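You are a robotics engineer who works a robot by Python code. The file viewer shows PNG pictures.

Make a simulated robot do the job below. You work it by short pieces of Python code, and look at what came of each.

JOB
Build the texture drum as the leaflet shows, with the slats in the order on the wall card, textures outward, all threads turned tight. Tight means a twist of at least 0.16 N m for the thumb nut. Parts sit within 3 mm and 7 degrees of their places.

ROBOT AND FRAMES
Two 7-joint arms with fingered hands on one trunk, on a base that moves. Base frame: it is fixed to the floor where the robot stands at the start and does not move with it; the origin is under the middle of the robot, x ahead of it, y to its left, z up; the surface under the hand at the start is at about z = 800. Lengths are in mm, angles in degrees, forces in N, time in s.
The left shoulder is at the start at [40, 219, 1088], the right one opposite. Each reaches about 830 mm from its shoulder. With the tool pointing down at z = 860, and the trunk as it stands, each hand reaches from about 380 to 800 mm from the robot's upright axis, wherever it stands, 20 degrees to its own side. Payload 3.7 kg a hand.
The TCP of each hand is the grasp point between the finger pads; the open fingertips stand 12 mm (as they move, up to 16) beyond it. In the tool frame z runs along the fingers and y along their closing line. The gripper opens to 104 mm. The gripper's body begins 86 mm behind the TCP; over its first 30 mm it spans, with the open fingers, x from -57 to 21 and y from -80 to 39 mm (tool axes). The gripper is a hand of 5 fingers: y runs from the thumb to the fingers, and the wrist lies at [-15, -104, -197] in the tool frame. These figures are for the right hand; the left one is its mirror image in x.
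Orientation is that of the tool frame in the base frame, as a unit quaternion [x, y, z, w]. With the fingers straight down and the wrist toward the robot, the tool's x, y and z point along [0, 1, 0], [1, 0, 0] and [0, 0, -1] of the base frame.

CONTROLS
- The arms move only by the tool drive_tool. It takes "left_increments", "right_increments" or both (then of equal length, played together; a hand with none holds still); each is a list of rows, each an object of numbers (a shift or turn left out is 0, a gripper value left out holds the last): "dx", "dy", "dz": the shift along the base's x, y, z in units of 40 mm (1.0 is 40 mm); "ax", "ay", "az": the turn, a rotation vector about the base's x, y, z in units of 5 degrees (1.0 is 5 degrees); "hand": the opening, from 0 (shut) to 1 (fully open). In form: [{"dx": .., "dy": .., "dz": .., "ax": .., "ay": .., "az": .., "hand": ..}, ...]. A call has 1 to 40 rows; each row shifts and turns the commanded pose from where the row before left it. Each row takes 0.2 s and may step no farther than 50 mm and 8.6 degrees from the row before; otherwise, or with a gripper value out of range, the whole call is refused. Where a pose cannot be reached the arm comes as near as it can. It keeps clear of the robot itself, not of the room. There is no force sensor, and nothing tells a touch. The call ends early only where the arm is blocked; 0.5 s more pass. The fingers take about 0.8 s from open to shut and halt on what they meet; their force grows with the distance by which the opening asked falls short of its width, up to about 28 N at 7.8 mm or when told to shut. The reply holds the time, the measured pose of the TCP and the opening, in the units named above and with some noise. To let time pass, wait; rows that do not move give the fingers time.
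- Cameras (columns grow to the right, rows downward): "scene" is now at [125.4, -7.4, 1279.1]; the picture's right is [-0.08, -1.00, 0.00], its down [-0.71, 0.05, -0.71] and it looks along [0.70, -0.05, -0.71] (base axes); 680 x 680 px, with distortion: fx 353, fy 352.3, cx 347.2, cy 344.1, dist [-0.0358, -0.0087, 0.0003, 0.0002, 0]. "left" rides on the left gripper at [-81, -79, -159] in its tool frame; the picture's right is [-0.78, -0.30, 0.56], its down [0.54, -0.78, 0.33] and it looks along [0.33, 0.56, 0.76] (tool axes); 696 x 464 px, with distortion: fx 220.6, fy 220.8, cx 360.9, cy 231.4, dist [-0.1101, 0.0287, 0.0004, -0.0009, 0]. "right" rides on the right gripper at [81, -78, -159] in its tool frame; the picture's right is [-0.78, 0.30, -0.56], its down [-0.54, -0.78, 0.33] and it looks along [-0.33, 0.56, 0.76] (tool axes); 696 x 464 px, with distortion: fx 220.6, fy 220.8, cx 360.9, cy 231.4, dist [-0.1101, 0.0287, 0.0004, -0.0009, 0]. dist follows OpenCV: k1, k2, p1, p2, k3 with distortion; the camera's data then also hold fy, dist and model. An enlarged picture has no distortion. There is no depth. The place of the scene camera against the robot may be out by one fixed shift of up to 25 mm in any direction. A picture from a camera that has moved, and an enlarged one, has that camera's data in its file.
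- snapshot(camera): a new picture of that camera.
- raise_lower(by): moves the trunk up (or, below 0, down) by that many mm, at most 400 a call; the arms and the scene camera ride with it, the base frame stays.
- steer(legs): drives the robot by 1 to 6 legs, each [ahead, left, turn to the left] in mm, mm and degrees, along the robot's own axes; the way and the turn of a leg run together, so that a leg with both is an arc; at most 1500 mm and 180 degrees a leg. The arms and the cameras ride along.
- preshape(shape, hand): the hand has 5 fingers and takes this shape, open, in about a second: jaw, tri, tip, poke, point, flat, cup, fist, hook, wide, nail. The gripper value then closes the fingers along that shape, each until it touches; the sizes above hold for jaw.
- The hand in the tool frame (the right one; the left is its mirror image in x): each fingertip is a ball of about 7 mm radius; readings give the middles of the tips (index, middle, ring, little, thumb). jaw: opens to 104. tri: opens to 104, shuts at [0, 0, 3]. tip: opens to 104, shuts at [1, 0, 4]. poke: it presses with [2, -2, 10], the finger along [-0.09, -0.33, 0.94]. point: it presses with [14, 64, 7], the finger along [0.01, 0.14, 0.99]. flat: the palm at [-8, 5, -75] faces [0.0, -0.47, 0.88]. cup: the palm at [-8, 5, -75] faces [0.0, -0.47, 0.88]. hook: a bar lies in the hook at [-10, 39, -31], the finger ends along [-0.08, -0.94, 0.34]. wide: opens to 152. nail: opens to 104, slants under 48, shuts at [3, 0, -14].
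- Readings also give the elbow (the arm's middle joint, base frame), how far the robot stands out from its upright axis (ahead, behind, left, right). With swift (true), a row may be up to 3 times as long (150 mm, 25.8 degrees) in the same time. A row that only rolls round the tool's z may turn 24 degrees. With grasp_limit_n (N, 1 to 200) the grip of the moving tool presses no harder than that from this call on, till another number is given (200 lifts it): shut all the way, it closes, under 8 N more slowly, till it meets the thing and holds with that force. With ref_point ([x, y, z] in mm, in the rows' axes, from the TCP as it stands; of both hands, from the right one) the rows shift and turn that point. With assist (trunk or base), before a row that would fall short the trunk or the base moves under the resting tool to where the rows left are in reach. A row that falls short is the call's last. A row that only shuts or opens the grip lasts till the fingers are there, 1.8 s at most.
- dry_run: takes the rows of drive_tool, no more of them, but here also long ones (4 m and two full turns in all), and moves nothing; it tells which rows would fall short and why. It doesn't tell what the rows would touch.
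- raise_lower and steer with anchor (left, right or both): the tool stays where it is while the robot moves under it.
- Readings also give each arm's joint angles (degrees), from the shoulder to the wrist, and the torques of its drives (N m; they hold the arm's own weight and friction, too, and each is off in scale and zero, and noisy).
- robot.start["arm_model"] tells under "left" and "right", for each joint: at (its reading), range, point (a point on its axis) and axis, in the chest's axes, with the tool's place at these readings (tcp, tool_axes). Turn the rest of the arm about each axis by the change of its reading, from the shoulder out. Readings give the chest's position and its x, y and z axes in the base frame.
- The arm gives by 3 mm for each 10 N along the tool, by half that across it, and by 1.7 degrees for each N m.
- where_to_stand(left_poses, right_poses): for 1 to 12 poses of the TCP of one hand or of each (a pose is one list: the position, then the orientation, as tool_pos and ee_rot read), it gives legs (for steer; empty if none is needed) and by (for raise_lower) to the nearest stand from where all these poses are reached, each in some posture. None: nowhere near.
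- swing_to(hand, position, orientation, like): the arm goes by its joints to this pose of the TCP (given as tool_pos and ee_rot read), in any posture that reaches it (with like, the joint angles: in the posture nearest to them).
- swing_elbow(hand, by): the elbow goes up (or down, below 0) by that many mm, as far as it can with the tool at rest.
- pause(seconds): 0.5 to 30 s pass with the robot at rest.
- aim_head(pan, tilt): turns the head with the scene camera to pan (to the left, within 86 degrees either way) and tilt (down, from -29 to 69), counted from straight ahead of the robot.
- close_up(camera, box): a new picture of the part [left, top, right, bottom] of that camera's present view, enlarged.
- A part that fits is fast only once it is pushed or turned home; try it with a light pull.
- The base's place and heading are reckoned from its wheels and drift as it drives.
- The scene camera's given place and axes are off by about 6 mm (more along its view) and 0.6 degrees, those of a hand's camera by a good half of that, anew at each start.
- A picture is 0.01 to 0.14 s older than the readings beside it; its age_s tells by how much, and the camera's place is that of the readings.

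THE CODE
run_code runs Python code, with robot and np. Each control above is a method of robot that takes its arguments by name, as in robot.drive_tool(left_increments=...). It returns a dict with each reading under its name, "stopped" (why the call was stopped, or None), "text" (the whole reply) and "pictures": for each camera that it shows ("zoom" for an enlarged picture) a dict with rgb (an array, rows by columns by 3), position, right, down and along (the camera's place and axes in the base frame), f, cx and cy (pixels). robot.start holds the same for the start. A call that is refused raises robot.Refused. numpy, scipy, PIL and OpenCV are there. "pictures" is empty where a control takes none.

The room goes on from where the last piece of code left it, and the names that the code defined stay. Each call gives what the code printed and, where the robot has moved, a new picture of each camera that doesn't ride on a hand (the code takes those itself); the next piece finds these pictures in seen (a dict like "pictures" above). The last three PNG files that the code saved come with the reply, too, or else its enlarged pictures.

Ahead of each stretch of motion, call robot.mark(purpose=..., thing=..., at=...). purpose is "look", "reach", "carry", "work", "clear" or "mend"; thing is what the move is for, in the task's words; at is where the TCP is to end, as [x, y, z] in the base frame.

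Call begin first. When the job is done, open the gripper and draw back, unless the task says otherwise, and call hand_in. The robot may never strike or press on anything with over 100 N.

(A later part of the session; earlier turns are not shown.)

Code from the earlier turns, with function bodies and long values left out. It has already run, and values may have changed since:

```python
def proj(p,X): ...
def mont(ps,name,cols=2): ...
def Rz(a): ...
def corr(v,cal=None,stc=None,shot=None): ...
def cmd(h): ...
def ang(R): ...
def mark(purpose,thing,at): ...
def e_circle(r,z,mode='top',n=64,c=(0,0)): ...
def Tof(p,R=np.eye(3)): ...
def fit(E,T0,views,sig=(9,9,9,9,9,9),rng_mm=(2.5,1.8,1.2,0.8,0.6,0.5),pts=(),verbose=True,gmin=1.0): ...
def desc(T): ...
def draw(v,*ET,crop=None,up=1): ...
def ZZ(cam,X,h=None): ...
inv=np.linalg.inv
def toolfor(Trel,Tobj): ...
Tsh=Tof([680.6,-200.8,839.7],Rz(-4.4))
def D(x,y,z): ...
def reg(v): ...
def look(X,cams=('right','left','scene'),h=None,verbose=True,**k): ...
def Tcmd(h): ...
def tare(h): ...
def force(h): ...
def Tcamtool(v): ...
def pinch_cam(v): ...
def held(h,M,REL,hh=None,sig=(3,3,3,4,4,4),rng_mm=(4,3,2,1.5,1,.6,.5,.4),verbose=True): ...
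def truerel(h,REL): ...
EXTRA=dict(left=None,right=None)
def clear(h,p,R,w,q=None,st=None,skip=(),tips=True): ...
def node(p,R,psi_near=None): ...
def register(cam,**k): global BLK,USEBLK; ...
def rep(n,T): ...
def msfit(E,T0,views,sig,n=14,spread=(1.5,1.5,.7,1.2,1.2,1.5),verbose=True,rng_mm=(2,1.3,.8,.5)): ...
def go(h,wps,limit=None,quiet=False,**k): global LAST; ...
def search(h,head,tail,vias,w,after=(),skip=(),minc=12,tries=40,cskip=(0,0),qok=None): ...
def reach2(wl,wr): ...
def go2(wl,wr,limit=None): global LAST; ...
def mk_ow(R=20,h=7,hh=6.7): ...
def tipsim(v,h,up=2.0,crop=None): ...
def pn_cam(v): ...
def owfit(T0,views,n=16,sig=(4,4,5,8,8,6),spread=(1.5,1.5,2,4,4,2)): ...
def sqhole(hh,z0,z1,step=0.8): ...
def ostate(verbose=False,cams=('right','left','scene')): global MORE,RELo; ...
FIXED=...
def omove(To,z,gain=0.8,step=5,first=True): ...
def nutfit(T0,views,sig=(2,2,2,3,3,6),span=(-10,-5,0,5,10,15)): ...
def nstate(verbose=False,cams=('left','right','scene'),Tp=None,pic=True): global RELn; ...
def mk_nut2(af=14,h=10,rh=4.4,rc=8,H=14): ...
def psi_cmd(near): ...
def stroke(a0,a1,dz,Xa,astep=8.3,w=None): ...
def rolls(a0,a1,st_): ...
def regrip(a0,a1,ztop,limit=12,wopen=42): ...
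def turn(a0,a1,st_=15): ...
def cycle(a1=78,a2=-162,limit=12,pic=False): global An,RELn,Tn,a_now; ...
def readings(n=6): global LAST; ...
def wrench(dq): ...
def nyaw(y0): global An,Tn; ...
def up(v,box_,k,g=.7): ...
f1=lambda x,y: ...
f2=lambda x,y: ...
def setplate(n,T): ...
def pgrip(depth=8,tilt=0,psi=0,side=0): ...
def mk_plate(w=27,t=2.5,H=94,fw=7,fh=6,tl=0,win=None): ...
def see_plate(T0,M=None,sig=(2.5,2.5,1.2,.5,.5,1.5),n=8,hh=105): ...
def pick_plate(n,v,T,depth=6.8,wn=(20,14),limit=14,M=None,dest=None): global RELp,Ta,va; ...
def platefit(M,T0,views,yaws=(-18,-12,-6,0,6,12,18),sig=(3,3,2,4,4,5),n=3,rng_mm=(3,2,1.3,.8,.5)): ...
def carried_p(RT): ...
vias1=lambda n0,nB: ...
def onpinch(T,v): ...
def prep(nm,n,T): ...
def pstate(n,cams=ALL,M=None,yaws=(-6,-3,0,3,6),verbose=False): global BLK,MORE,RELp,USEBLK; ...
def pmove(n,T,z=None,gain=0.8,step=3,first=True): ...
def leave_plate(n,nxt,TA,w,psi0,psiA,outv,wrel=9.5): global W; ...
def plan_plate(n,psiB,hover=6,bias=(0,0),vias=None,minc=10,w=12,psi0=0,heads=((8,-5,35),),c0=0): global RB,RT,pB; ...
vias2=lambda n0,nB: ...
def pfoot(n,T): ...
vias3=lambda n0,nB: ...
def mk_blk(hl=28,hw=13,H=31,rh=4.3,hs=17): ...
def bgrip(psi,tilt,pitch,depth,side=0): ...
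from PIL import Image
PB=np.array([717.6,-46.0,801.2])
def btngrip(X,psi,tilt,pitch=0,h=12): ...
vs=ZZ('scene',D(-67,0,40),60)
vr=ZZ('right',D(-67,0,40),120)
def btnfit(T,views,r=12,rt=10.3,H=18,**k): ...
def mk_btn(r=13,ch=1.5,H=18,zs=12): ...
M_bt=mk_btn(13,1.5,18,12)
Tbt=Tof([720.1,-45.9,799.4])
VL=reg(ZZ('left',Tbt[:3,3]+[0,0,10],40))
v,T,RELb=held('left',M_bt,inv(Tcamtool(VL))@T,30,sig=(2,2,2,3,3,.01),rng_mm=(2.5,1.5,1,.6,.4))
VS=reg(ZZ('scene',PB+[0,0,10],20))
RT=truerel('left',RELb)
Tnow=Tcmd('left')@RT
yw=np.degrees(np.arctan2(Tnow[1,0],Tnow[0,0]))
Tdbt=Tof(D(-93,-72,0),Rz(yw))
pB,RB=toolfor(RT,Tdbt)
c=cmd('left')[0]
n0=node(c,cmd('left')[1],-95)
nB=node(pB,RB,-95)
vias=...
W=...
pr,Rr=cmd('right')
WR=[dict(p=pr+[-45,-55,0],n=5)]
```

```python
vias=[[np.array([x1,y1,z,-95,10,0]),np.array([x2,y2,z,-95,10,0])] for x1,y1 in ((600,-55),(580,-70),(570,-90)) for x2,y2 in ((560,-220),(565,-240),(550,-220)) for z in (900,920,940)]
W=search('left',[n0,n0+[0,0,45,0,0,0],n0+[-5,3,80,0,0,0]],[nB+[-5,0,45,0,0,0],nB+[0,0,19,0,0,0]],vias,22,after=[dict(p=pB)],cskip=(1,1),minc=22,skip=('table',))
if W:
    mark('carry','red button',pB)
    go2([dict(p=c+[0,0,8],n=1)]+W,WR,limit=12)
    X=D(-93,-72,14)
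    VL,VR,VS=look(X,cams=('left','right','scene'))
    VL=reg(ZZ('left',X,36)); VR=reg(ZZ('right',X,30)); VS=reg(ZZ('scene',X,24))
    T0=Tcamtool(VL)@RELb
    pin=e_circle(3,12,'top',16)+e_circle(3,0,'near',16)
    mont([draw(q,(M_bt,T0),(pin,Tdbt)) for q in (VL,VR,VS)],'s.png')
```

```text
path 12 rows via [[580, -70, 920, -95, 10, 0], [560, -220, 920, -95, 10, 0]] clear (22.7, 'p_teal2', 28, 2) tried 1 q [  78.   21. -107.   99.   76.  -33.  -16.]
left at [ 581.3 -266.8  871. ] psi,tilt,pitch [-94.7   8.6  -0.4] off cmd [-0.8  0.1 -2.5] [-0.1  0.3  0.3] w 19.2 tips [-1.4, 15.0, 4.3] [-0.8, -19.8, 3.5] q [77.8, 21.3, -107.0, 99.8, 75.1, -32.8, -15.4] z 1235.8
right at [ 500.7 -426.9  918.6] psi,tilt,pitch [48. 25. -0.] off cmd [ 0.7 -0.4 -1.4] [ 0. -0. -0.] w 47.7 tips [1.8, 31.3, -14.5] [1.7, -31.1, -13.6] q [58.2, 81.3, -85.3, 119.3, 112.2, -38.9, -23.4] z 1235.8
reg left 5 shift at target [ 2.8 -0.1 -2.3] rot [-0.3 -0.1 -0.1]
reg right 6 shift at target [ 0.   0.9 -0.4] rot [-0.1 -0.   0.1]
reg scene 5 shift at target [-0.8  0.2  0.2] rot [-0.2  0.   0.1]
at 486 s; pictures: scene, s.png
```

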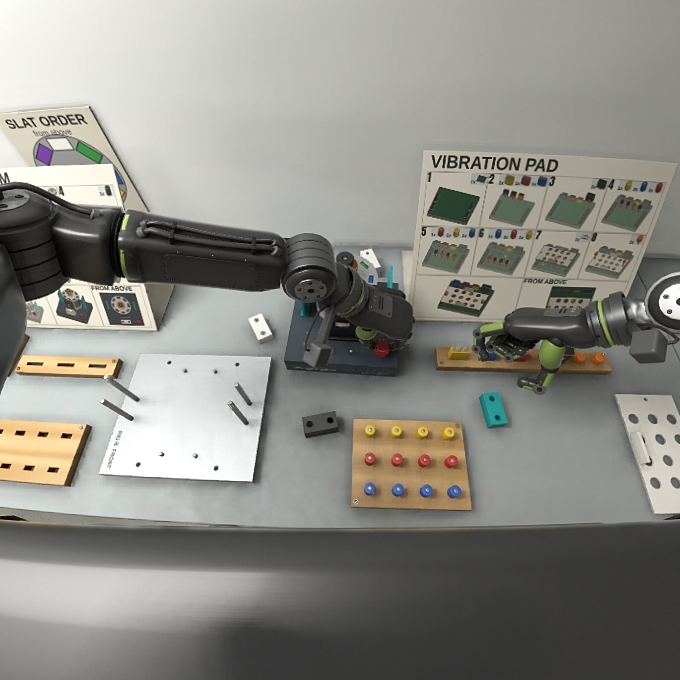

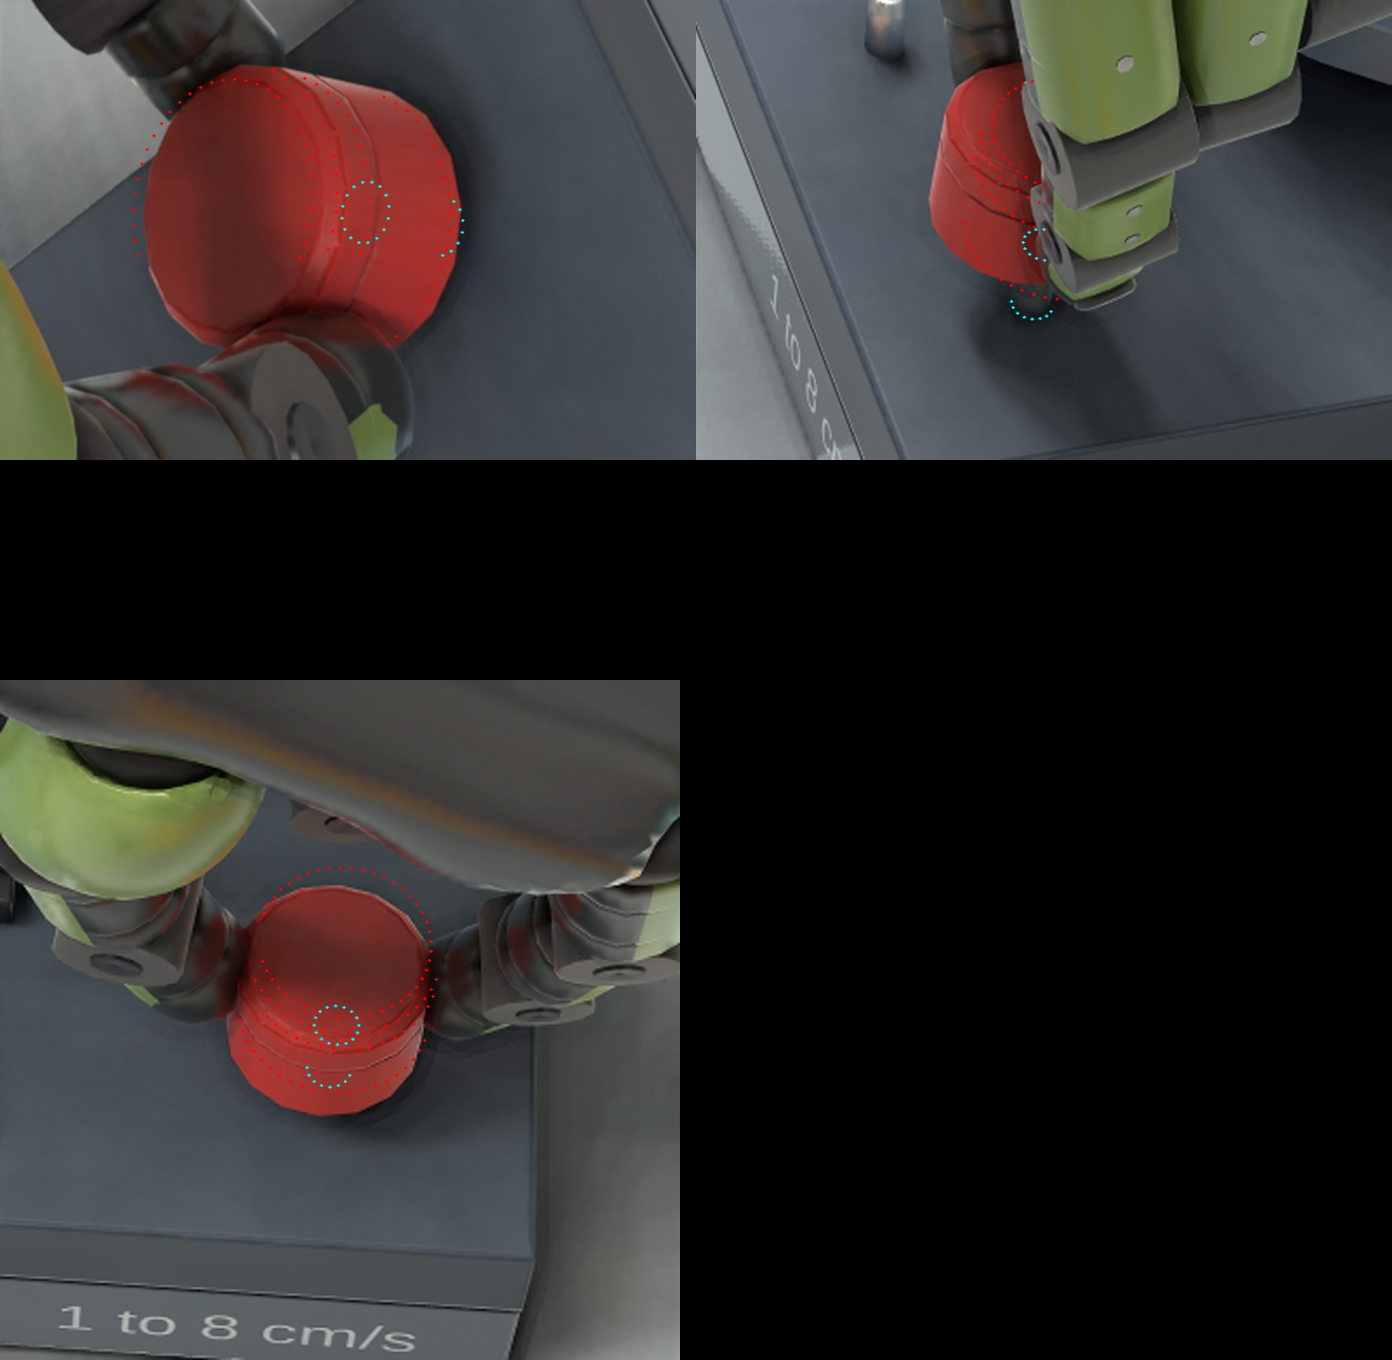

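```python
T1=msfit(M_bt,T0@Tof([-2.5,0.5,0]),[VL,VR,VS],sig=(3,3,3,5,5,.01),spread=(1.5,1.5,1,2,2,0),rng_mm=(2.5,1.5,1,.6,.4),n=20)
T1=fit(M_bt,T1,[VL,VR,VS],sig=(3,3,3,5,5,.01),rng_mm=(.8,.5,.4))
print('rel to pin',T1[:3,3]-Tdbt[:3,3],'pinch',pinch_cam(VL)-T1[:3,3])
for vs_ in ([VL,VR],[VR,VS],[VL,VS]):
    fit(M_bt,T1,vs_,sig=(3,3,3,5,5,.01),rng_mm=(1.5,.8,.5,.4))
pins=sum([e_circle(2.2,h_,'top',12,(x,y))+e_circle(3,0,'near',12,(x,y)) for x,y,h_ in ((-98,17,10),(-98,-17,10),(-93,-72,12))],[])
V2=[reg(ZZ('left',D(-96,-40,10),70)),reg(ZZ('right',D(-96,-40,10),45))]
mont([draw(q,(M_bt,T1),(pins,Tsh)) for q in (VL,VR,V2[0],V2[1],VS)],'s.png')
```

```text
msfit p [ 579.3 -263.2  855.7] yaw 0.1 lean x 0.3 y -0.3 185.8
fit p [ 579.3 -263.2  855.6] yaw 0.1 lean x 0.2 y -0.2 sd [0.1 0.1 0.1 0.3 0.3 0. ] [(62, 0.19), (63, 0.07), (112, 0.06)]
rel to pin [-3.   2.3 15.9] pinch [ 5.3 -3.4  8.8]
fit p [ 579.5 -263.2  855.7] yaw 0.1 lean x -0.4 y -0.2 sd [0.2 0.2 0.1 0.5 0.5 0. ] [(61, 0.13), (62, 0.09)]
fit p [ 579.3 -263.2  855.6] yaw 0.1 lean x 0.5 y -0.1 sd [0.1 0.1 0.1 0.4 0.3 0. ] [(64, 0.09), (111, 0.07)]
fit p [ 579.2 -263.2  855.9] yaw 0.1 lean x 0.3 y -0.1 sd [0.2 0.1 0.2 0.4 0.4 0. ] [(61, 0.17), (112, 0.07)]
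at 486 s; pictures: none, as the robot has not moved
```

```python
c=cmd('left')[0]; d=Tdbt[:3,3]+[0,0,13.8]-T1[:3,3]; print(d)
go('left',[dict(p=c+d*[0.9,0.9,1],n=1)],limit=12)
def bstate(Tg,n=10):
    global VL,VR,VS
    for cam in ('left','right','scene'): register(cam,verbose=False)
    X=Tg[:3,3]+[0,0,4]
    VL=reg(ZZ('left',X,36)); VR=reg(ZZ('right',X,30)); VS=reg(ZZ('scene',X,24))
    T=msfit(M_bt,Tg,[VL,VR,VS],sig=(3,3,3,5,5,.01),spread=(1,1,1,2,2,0),rng_mm=(2,1.3,.8,.5,.4),n=n)
    print('rel to pin',T[:3,3]-Tdbt[:3,3],'pinch',pinch_cam(VL)-T[:3,3])
    mont([draw(q,(M_bt,T),(pins,Tsh))[(110 if q is VS else 0):][:460] for q in (VL,VR,VS)],'s.png')
    return T
T2=bstate(Tof(T1[:3,3]+d,T1[:3,:3]))
```

```text
[ 3.  -2.3 -2.1]
left at [ 585.7 -268.8  868.6] psi,tilt,pitch [-94.8   8.6  -0.4] off cmd [ 0.8  0.2 -2.7] [-0.   0.3  0.2] w 19.2 tips [-1.4, 15.0, 4.3] [-0.8, -19.8, 3.5] q [77.7, 20.8, -106.9, 98.7, 76.0, -32.7, -16.4] z 1235.8
msfit p [ 582.7 -265.4  854.3] yaw 0.1 lean x 0.6 y -0.2 219.6
rel to pin [ 0.4  0.1 14.6] pinch [ 2.4 -2.8 10.4]
at 486 s; pictures: scene, s.png
```

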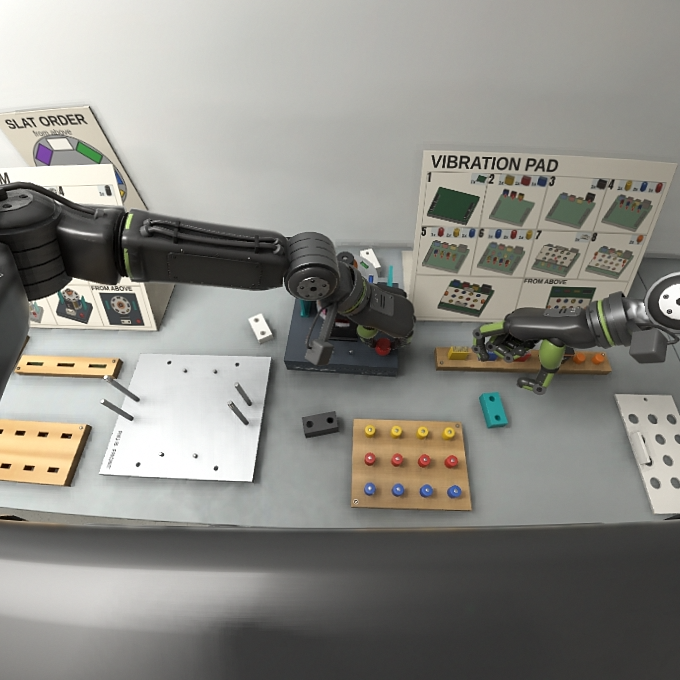

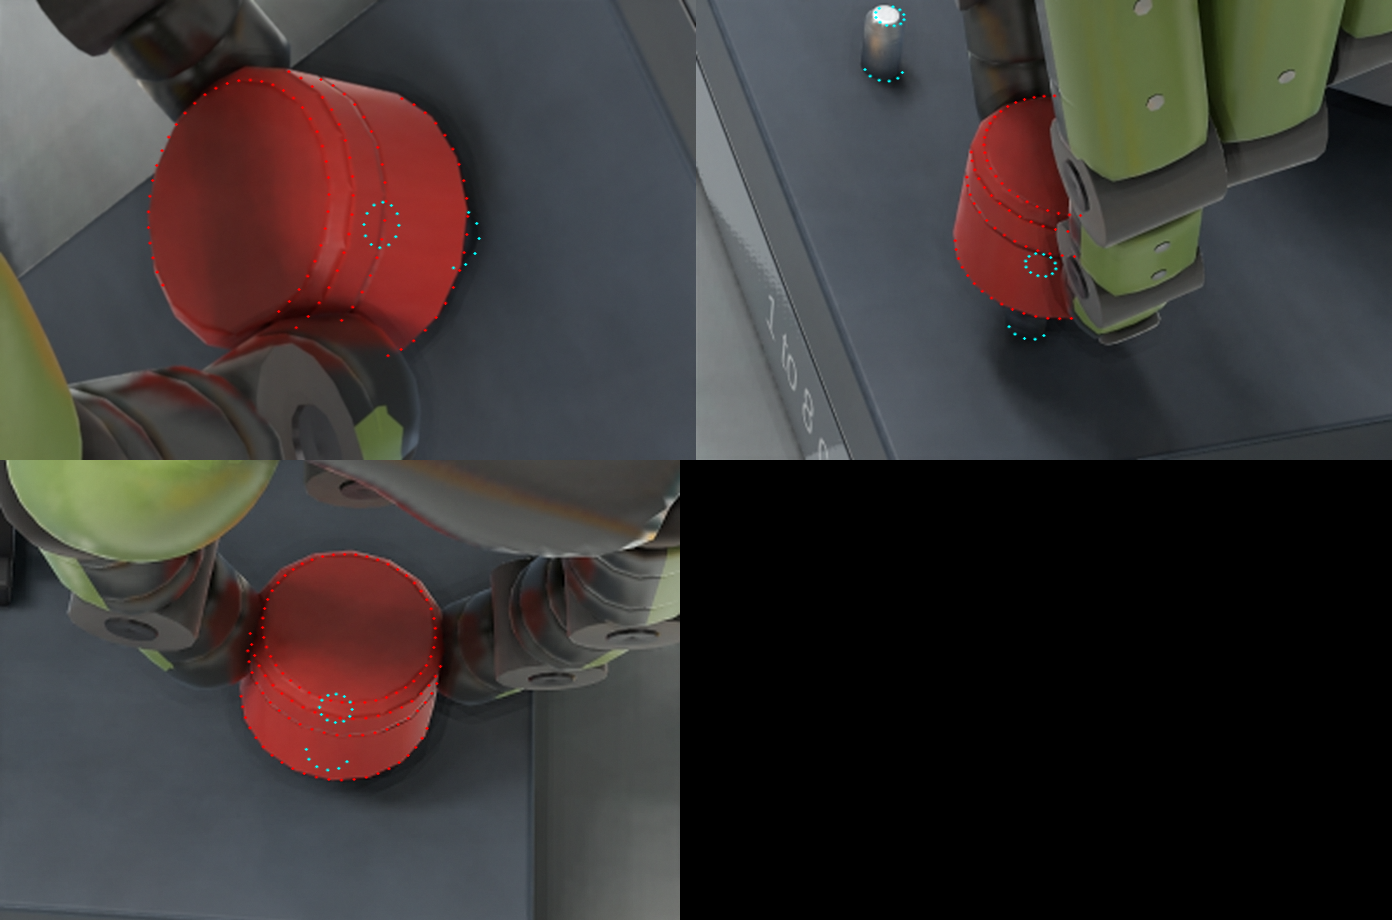

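```python
tare('left'); c=cmd('left')[0]
go('left',[dict(p=c+[-0.3,-0.1,-8],n=3)],limit=12); print('F',force('left'))
T3=bstate(Tof(T2[:3,3]+[-0.3,-0.1,-8],T2[:3,:3]))
```

```text
left at [ 584.5 -267.3  861.7] psi,tilt,pitch [-94.7   8.6  -0.4] off cmd [-0.1  1.8 -1.6] [-0.1  0.3  0.3] w 19.3 tips [-1.4, 15.0, 4.3] [-0.8, -19.8, 3.5] q [76.8, 20.6, -107.2, 98.0, 75.4, -32.2, -16.7] z 1235.8
F [-0.4  0.2  0.8]
msfit p [ 581.7 -265.6  846.9] yaw 0.1 lean x 0.8 y -0.2 193.6
rel to pin [-0.6 -0.1  7.2] pinch [ 3.9 -2.1 10.5]
at 487 s; pictures: scene, s.png
```

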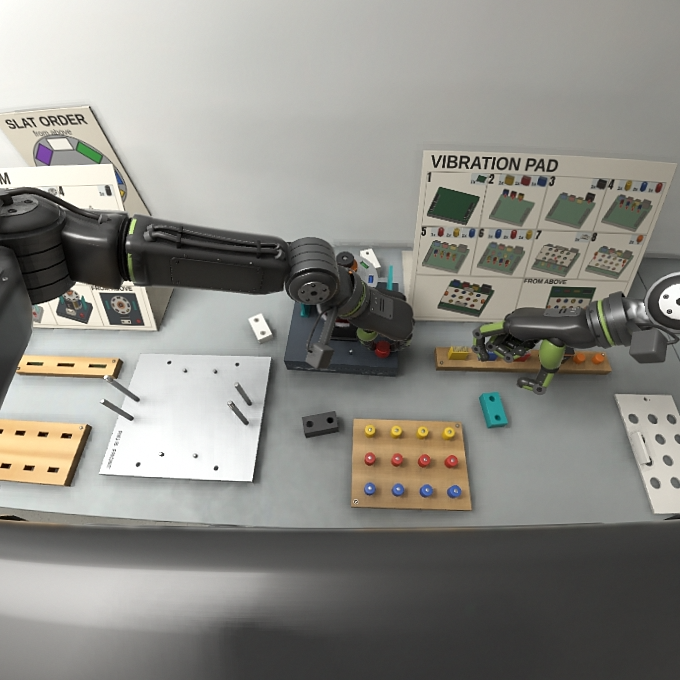

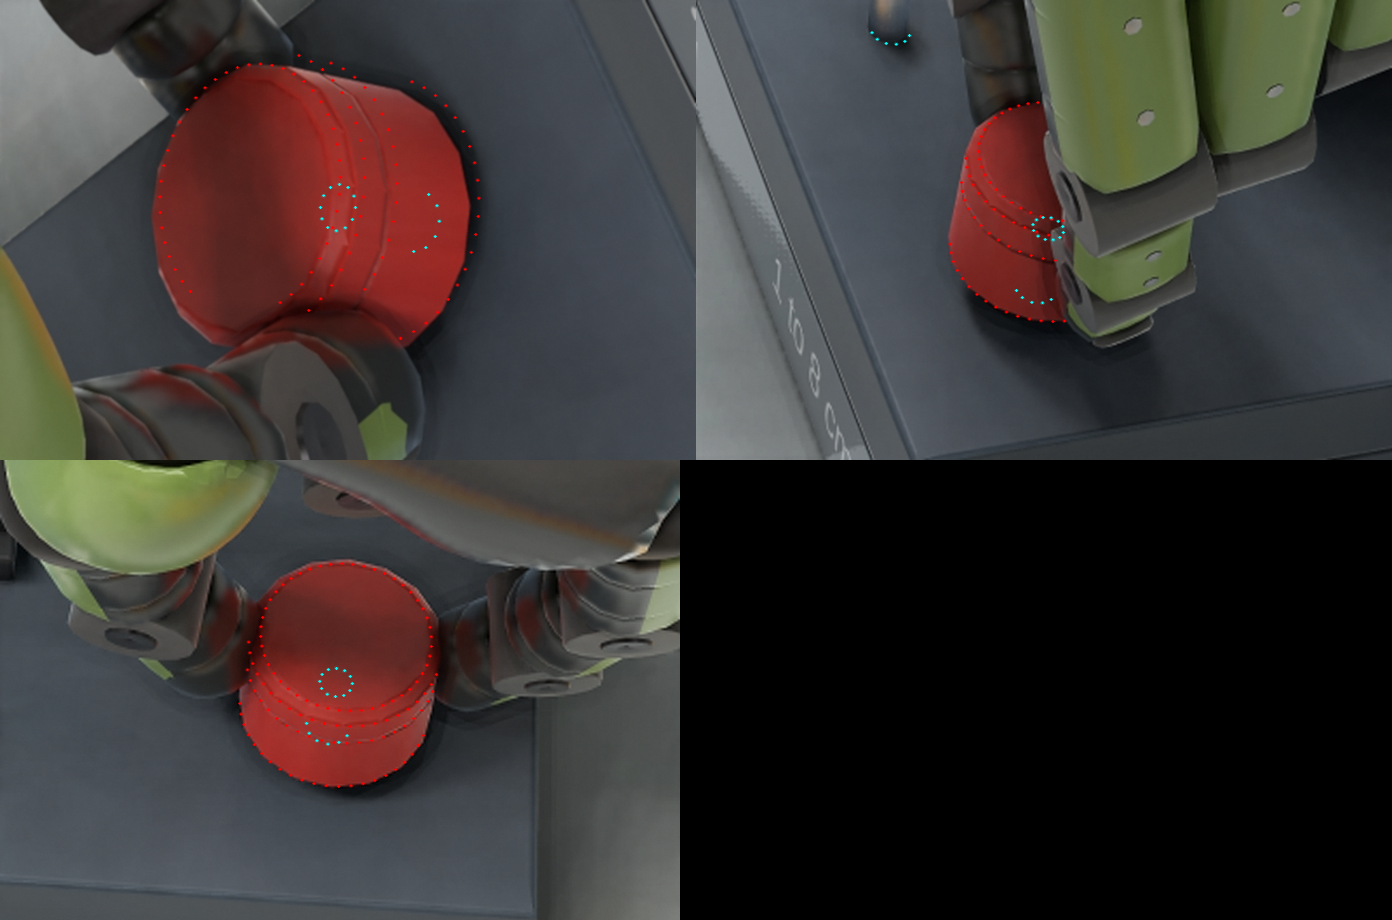

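```python
c=cmd('left')[0]
mark('work','red button',c+[0,0,-10])
go('left',[dict(p=c+[0.3,0,-10],n=4)],limit=12); print('F',force('left'))
T4=bstate(Tof(Tdbt[:3,3],T2[:3,:3]))
```

```text
left at [ 584.7 -269.2  855.1] psi,tilt,pitch [-94.7   8.6  -0.8] off cmd [-0.2 -0.1  1.8] [-0.4  0.3  0.2] w 19.4 tips [-1.4, 15.0, 4.3] [-1.6, -20.3, 2.9] q [75.9, 20.2, -107.4, 96.9, 75.4, -31.6, -17.5] z 1235.7
F [-2.7  0.3  5.5]
msfit p [ 581.5 -265.9  841.7] yaw 0.1 lean x -0.0 y 0.5 195.3
rel to pin [-0.8 -0.4  2. ] pinch [ 3.1 -1.  10.8]
at 488 s; pictures: scene, s.png
```

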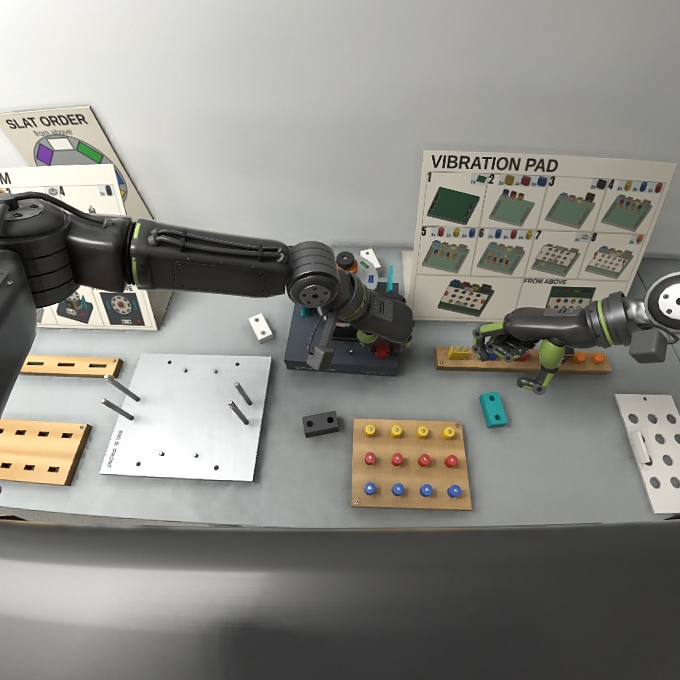

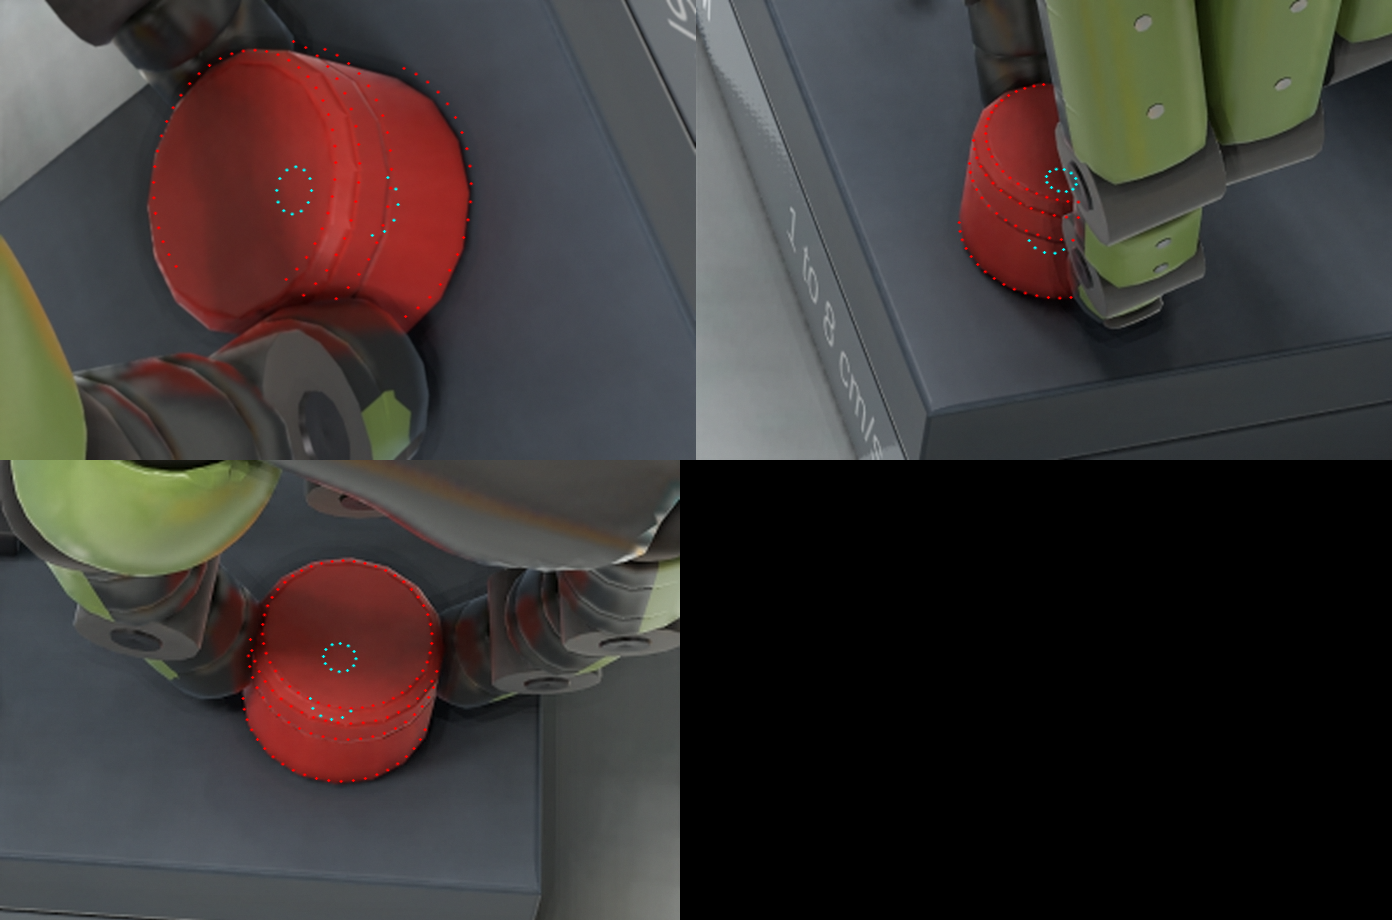

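```python
Vs=[reg(vs),reg(vr)]
ims=[]
for q in Vs:
    for (x,y) in ((-98,-17),(-93,-72)):
        X=D(x,y,6); u=proj(corr(q),X); ppm=q['f']/((X-q['position'])@q['along']); hh=int(14*ppm)
        up=int(round(170/hh)); 
        E=sum([e_circle(3,z,'top',8,(x,y)) for z in (0,10,12)],[])
        a=draw(q,(E,Tsh),crop=(X,170),up=up); b=draw(q,crop=(X,170),up=up); ims+= [a,b]
mont(ims,'s.png',4)
```

```text
at 488 s; pictures: s.png
```

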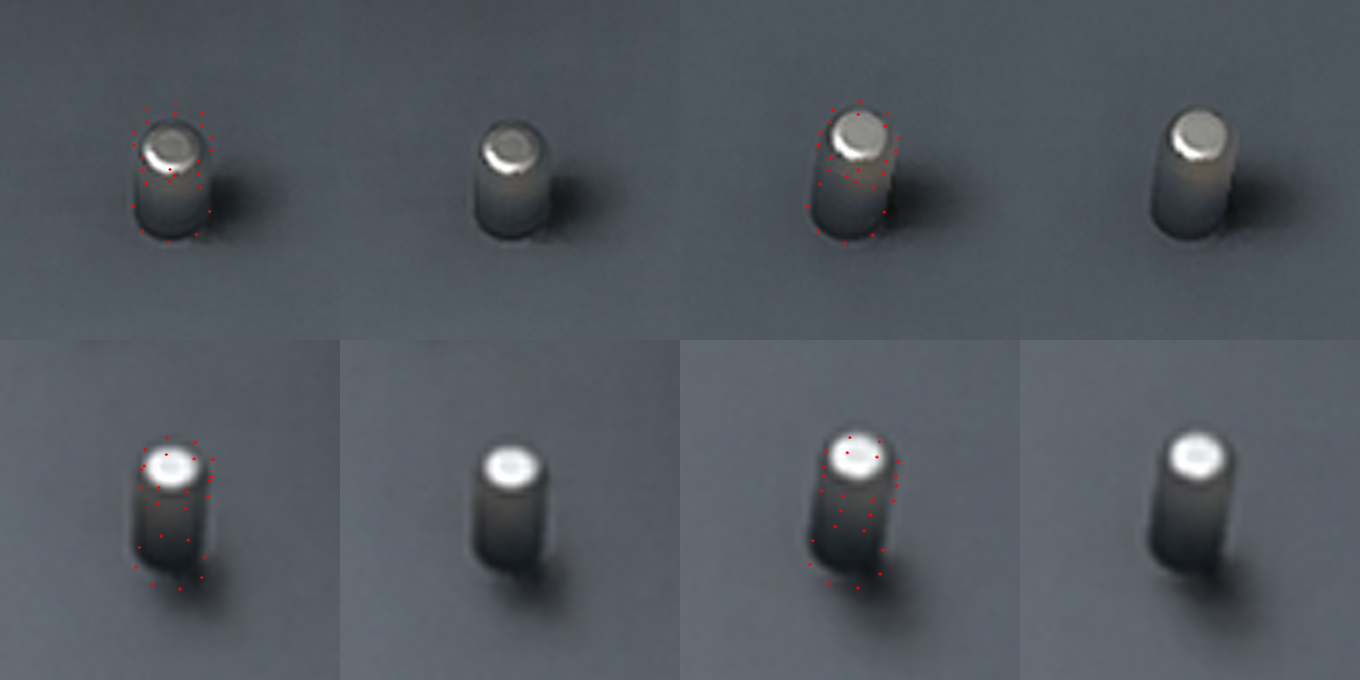

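```python
pre=[reg(ZZ('right',D(-93,-72,6),16)),reg(ZZ('scene',D(-93,-72,6),14))]
c=cmd('left')[0]
go('left',[dict(p=c+[-0.8,0,-4],n=3)],limit=22); print('F',force('left'))
T5=bstate(Tof(Tdbt[:3,3]+[-.5,0,1],T2[:3,:3]))
post=[reg(ZZ('right',D(-93,-72,6),16)),reg(ZZ('scene',D(-93,-72,6),14))]
mont([pre[0],post[0],pre[1],post[1]],'s2.png')
```

```text
left at [ 585.1 -270.   854.4] psi,tilt,pitch [-94.6   8.8  -0.8] off cmd [ 1.  -0.9  5.1] [-0.4  0.2  0.4] w 18.4 tips [-1.8, 14.2, 4.4] [-0.7, -19.2, 2.6] q [75.7, 20.2, -107.4, 96.8, 74.9, -31.4, -17.2] z 1235.7
F [-0.6  0.9 12.1]
msfit p [ 581.4 -265.9  841.6] yaw 0.1 lean x 0.6 y 0.7 200.9
rel to pin [-0.9 -0.5  1.9] pinch [ 4.2 -2.1  8.9]
at 489 s; pictures: scene, s.png, s2.png
```

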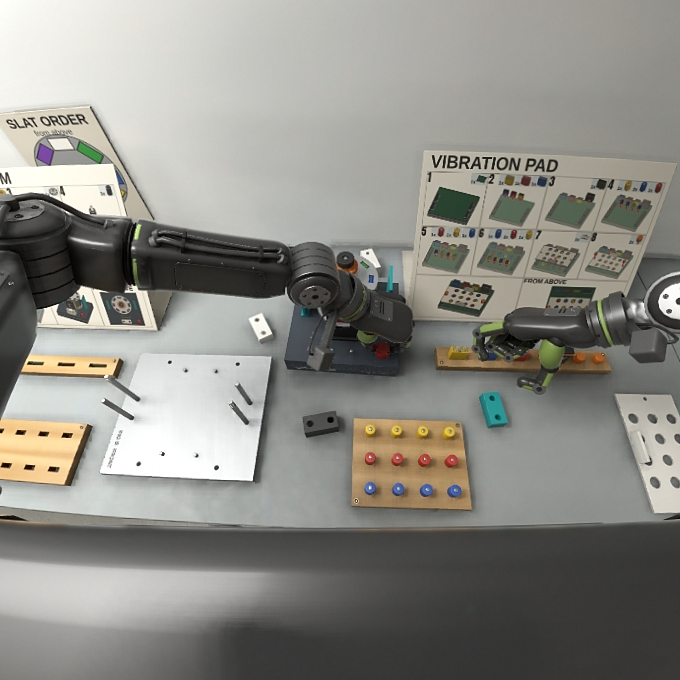

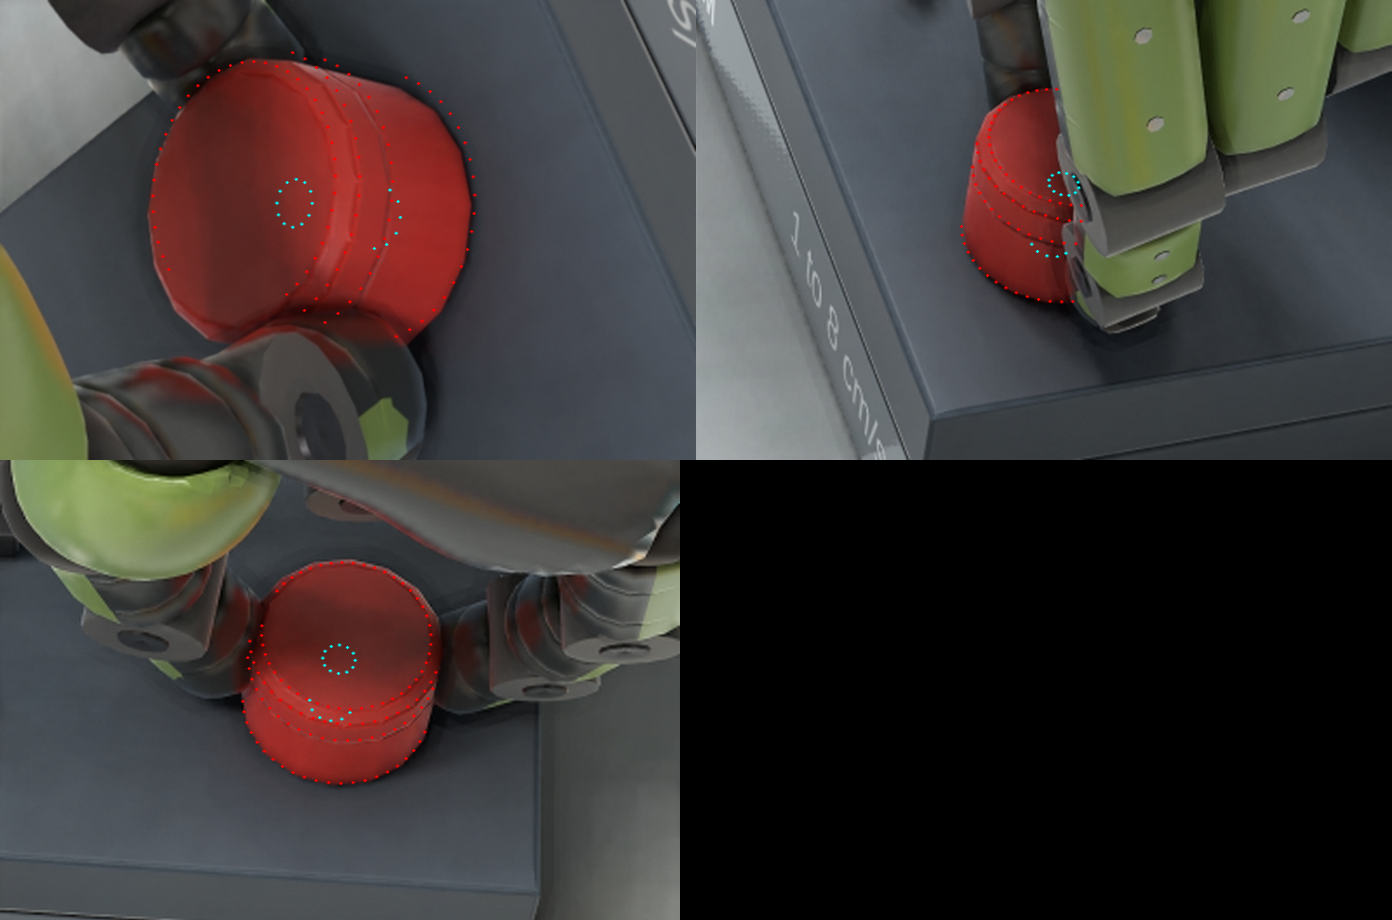

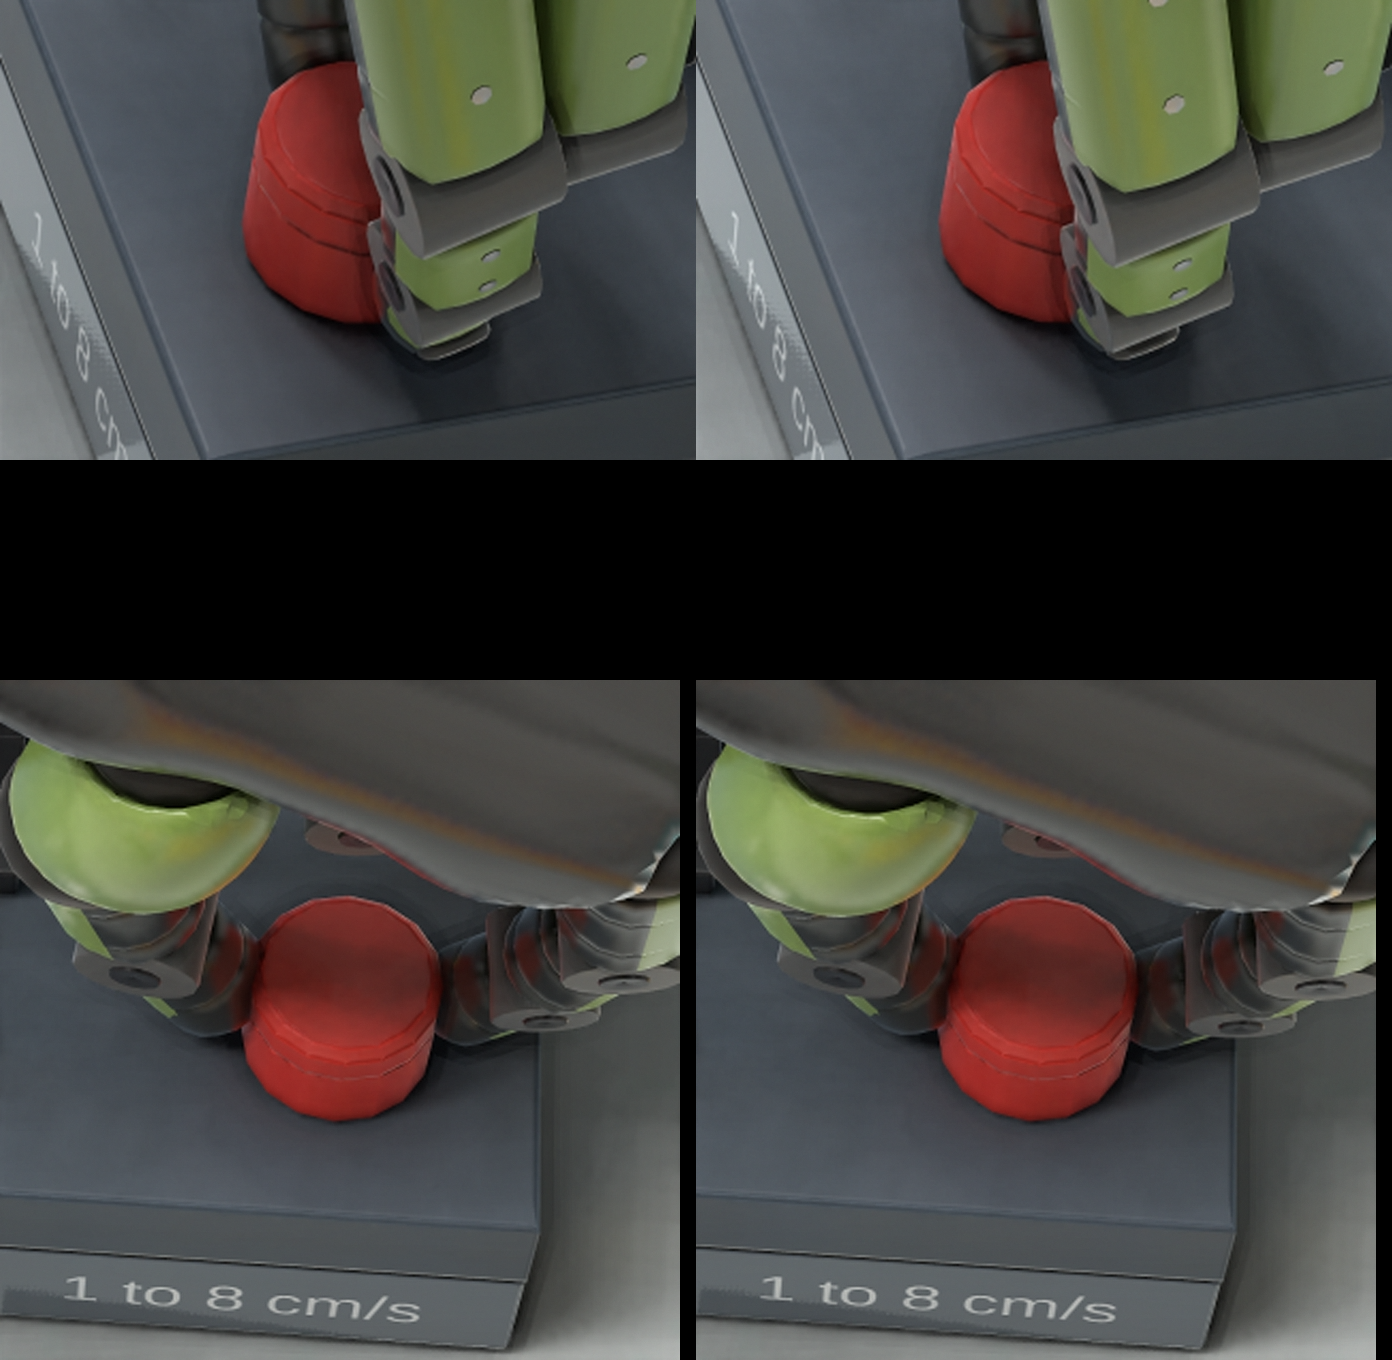

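```python
print(len(FIXED))
A=np.array(FIXED); print(A[:,:3].min(0),A[:,:3].max(0))
X=D(-100,-62,0)
QR=reg(ZZ('right',X,36)); QS=reg(ZZ('scene',X,36)); QL=reg(ZZ('left',X,90))
mont([draw(q,(M_bt,T5),(pins,Tsh),(FIXED,Tsh)) for q in (QR,QL,QS)],'s.png')
```

```text
930
[-120.  -100.    -1.5] [ 70. 100. 135.]
at 489 s; pictures: s.png
```

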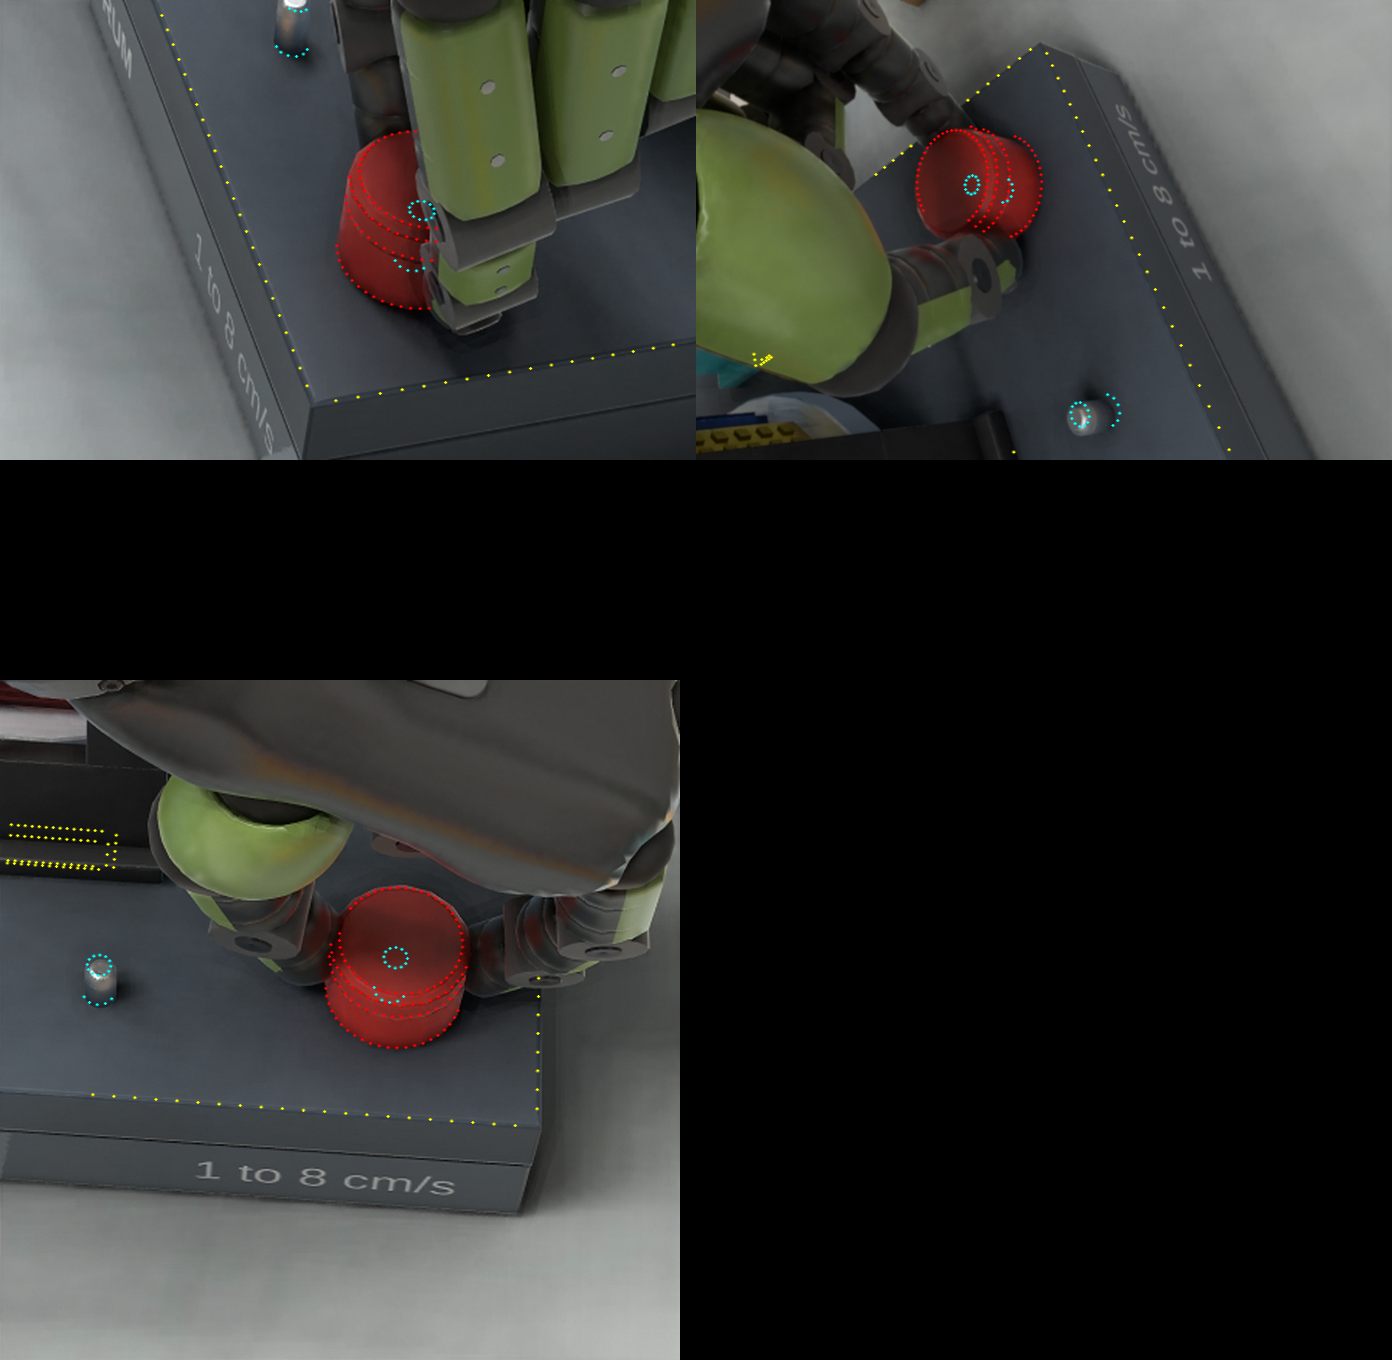

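```python
c=cmd('left')[0]; c_press=c.copy()
mark('work','red button',c+[0,0,10])
go('left',[dict(p=c+[0.3,0.3,10.5],n=3)],limit=14); print('F',force('left'))
T6=bstate(Tof(T5[:3,3]+[0,0,1.5],T2[:3,:3]),n=16)
```

```text
left at [ 584.5 -268.4  856. ] psi,tilt,pitch [-94.8   8.6  -0.4] off cmd [ 0.1  0.4 -3.8] [-0.   0.3  0.2] w 17.7 tips [-0.6, 15.5, 3.6] [-0.7, -19.2, 2.6] q [76.1, 20.4, -107.2, 97.4, 75.4, -32.1, -17.3] z 1235.3
F [-1.4 -2.2 -7.3]
msfit p [ 581.  -265.5  843.3] yaw 0.1 lean x -0.9 y 0.1 193.6
rel to pin [-1.4 -0.   3.6] pinch [ 4.4 -2.   9.3]
at 490 s; pictures: scene, s.png
```

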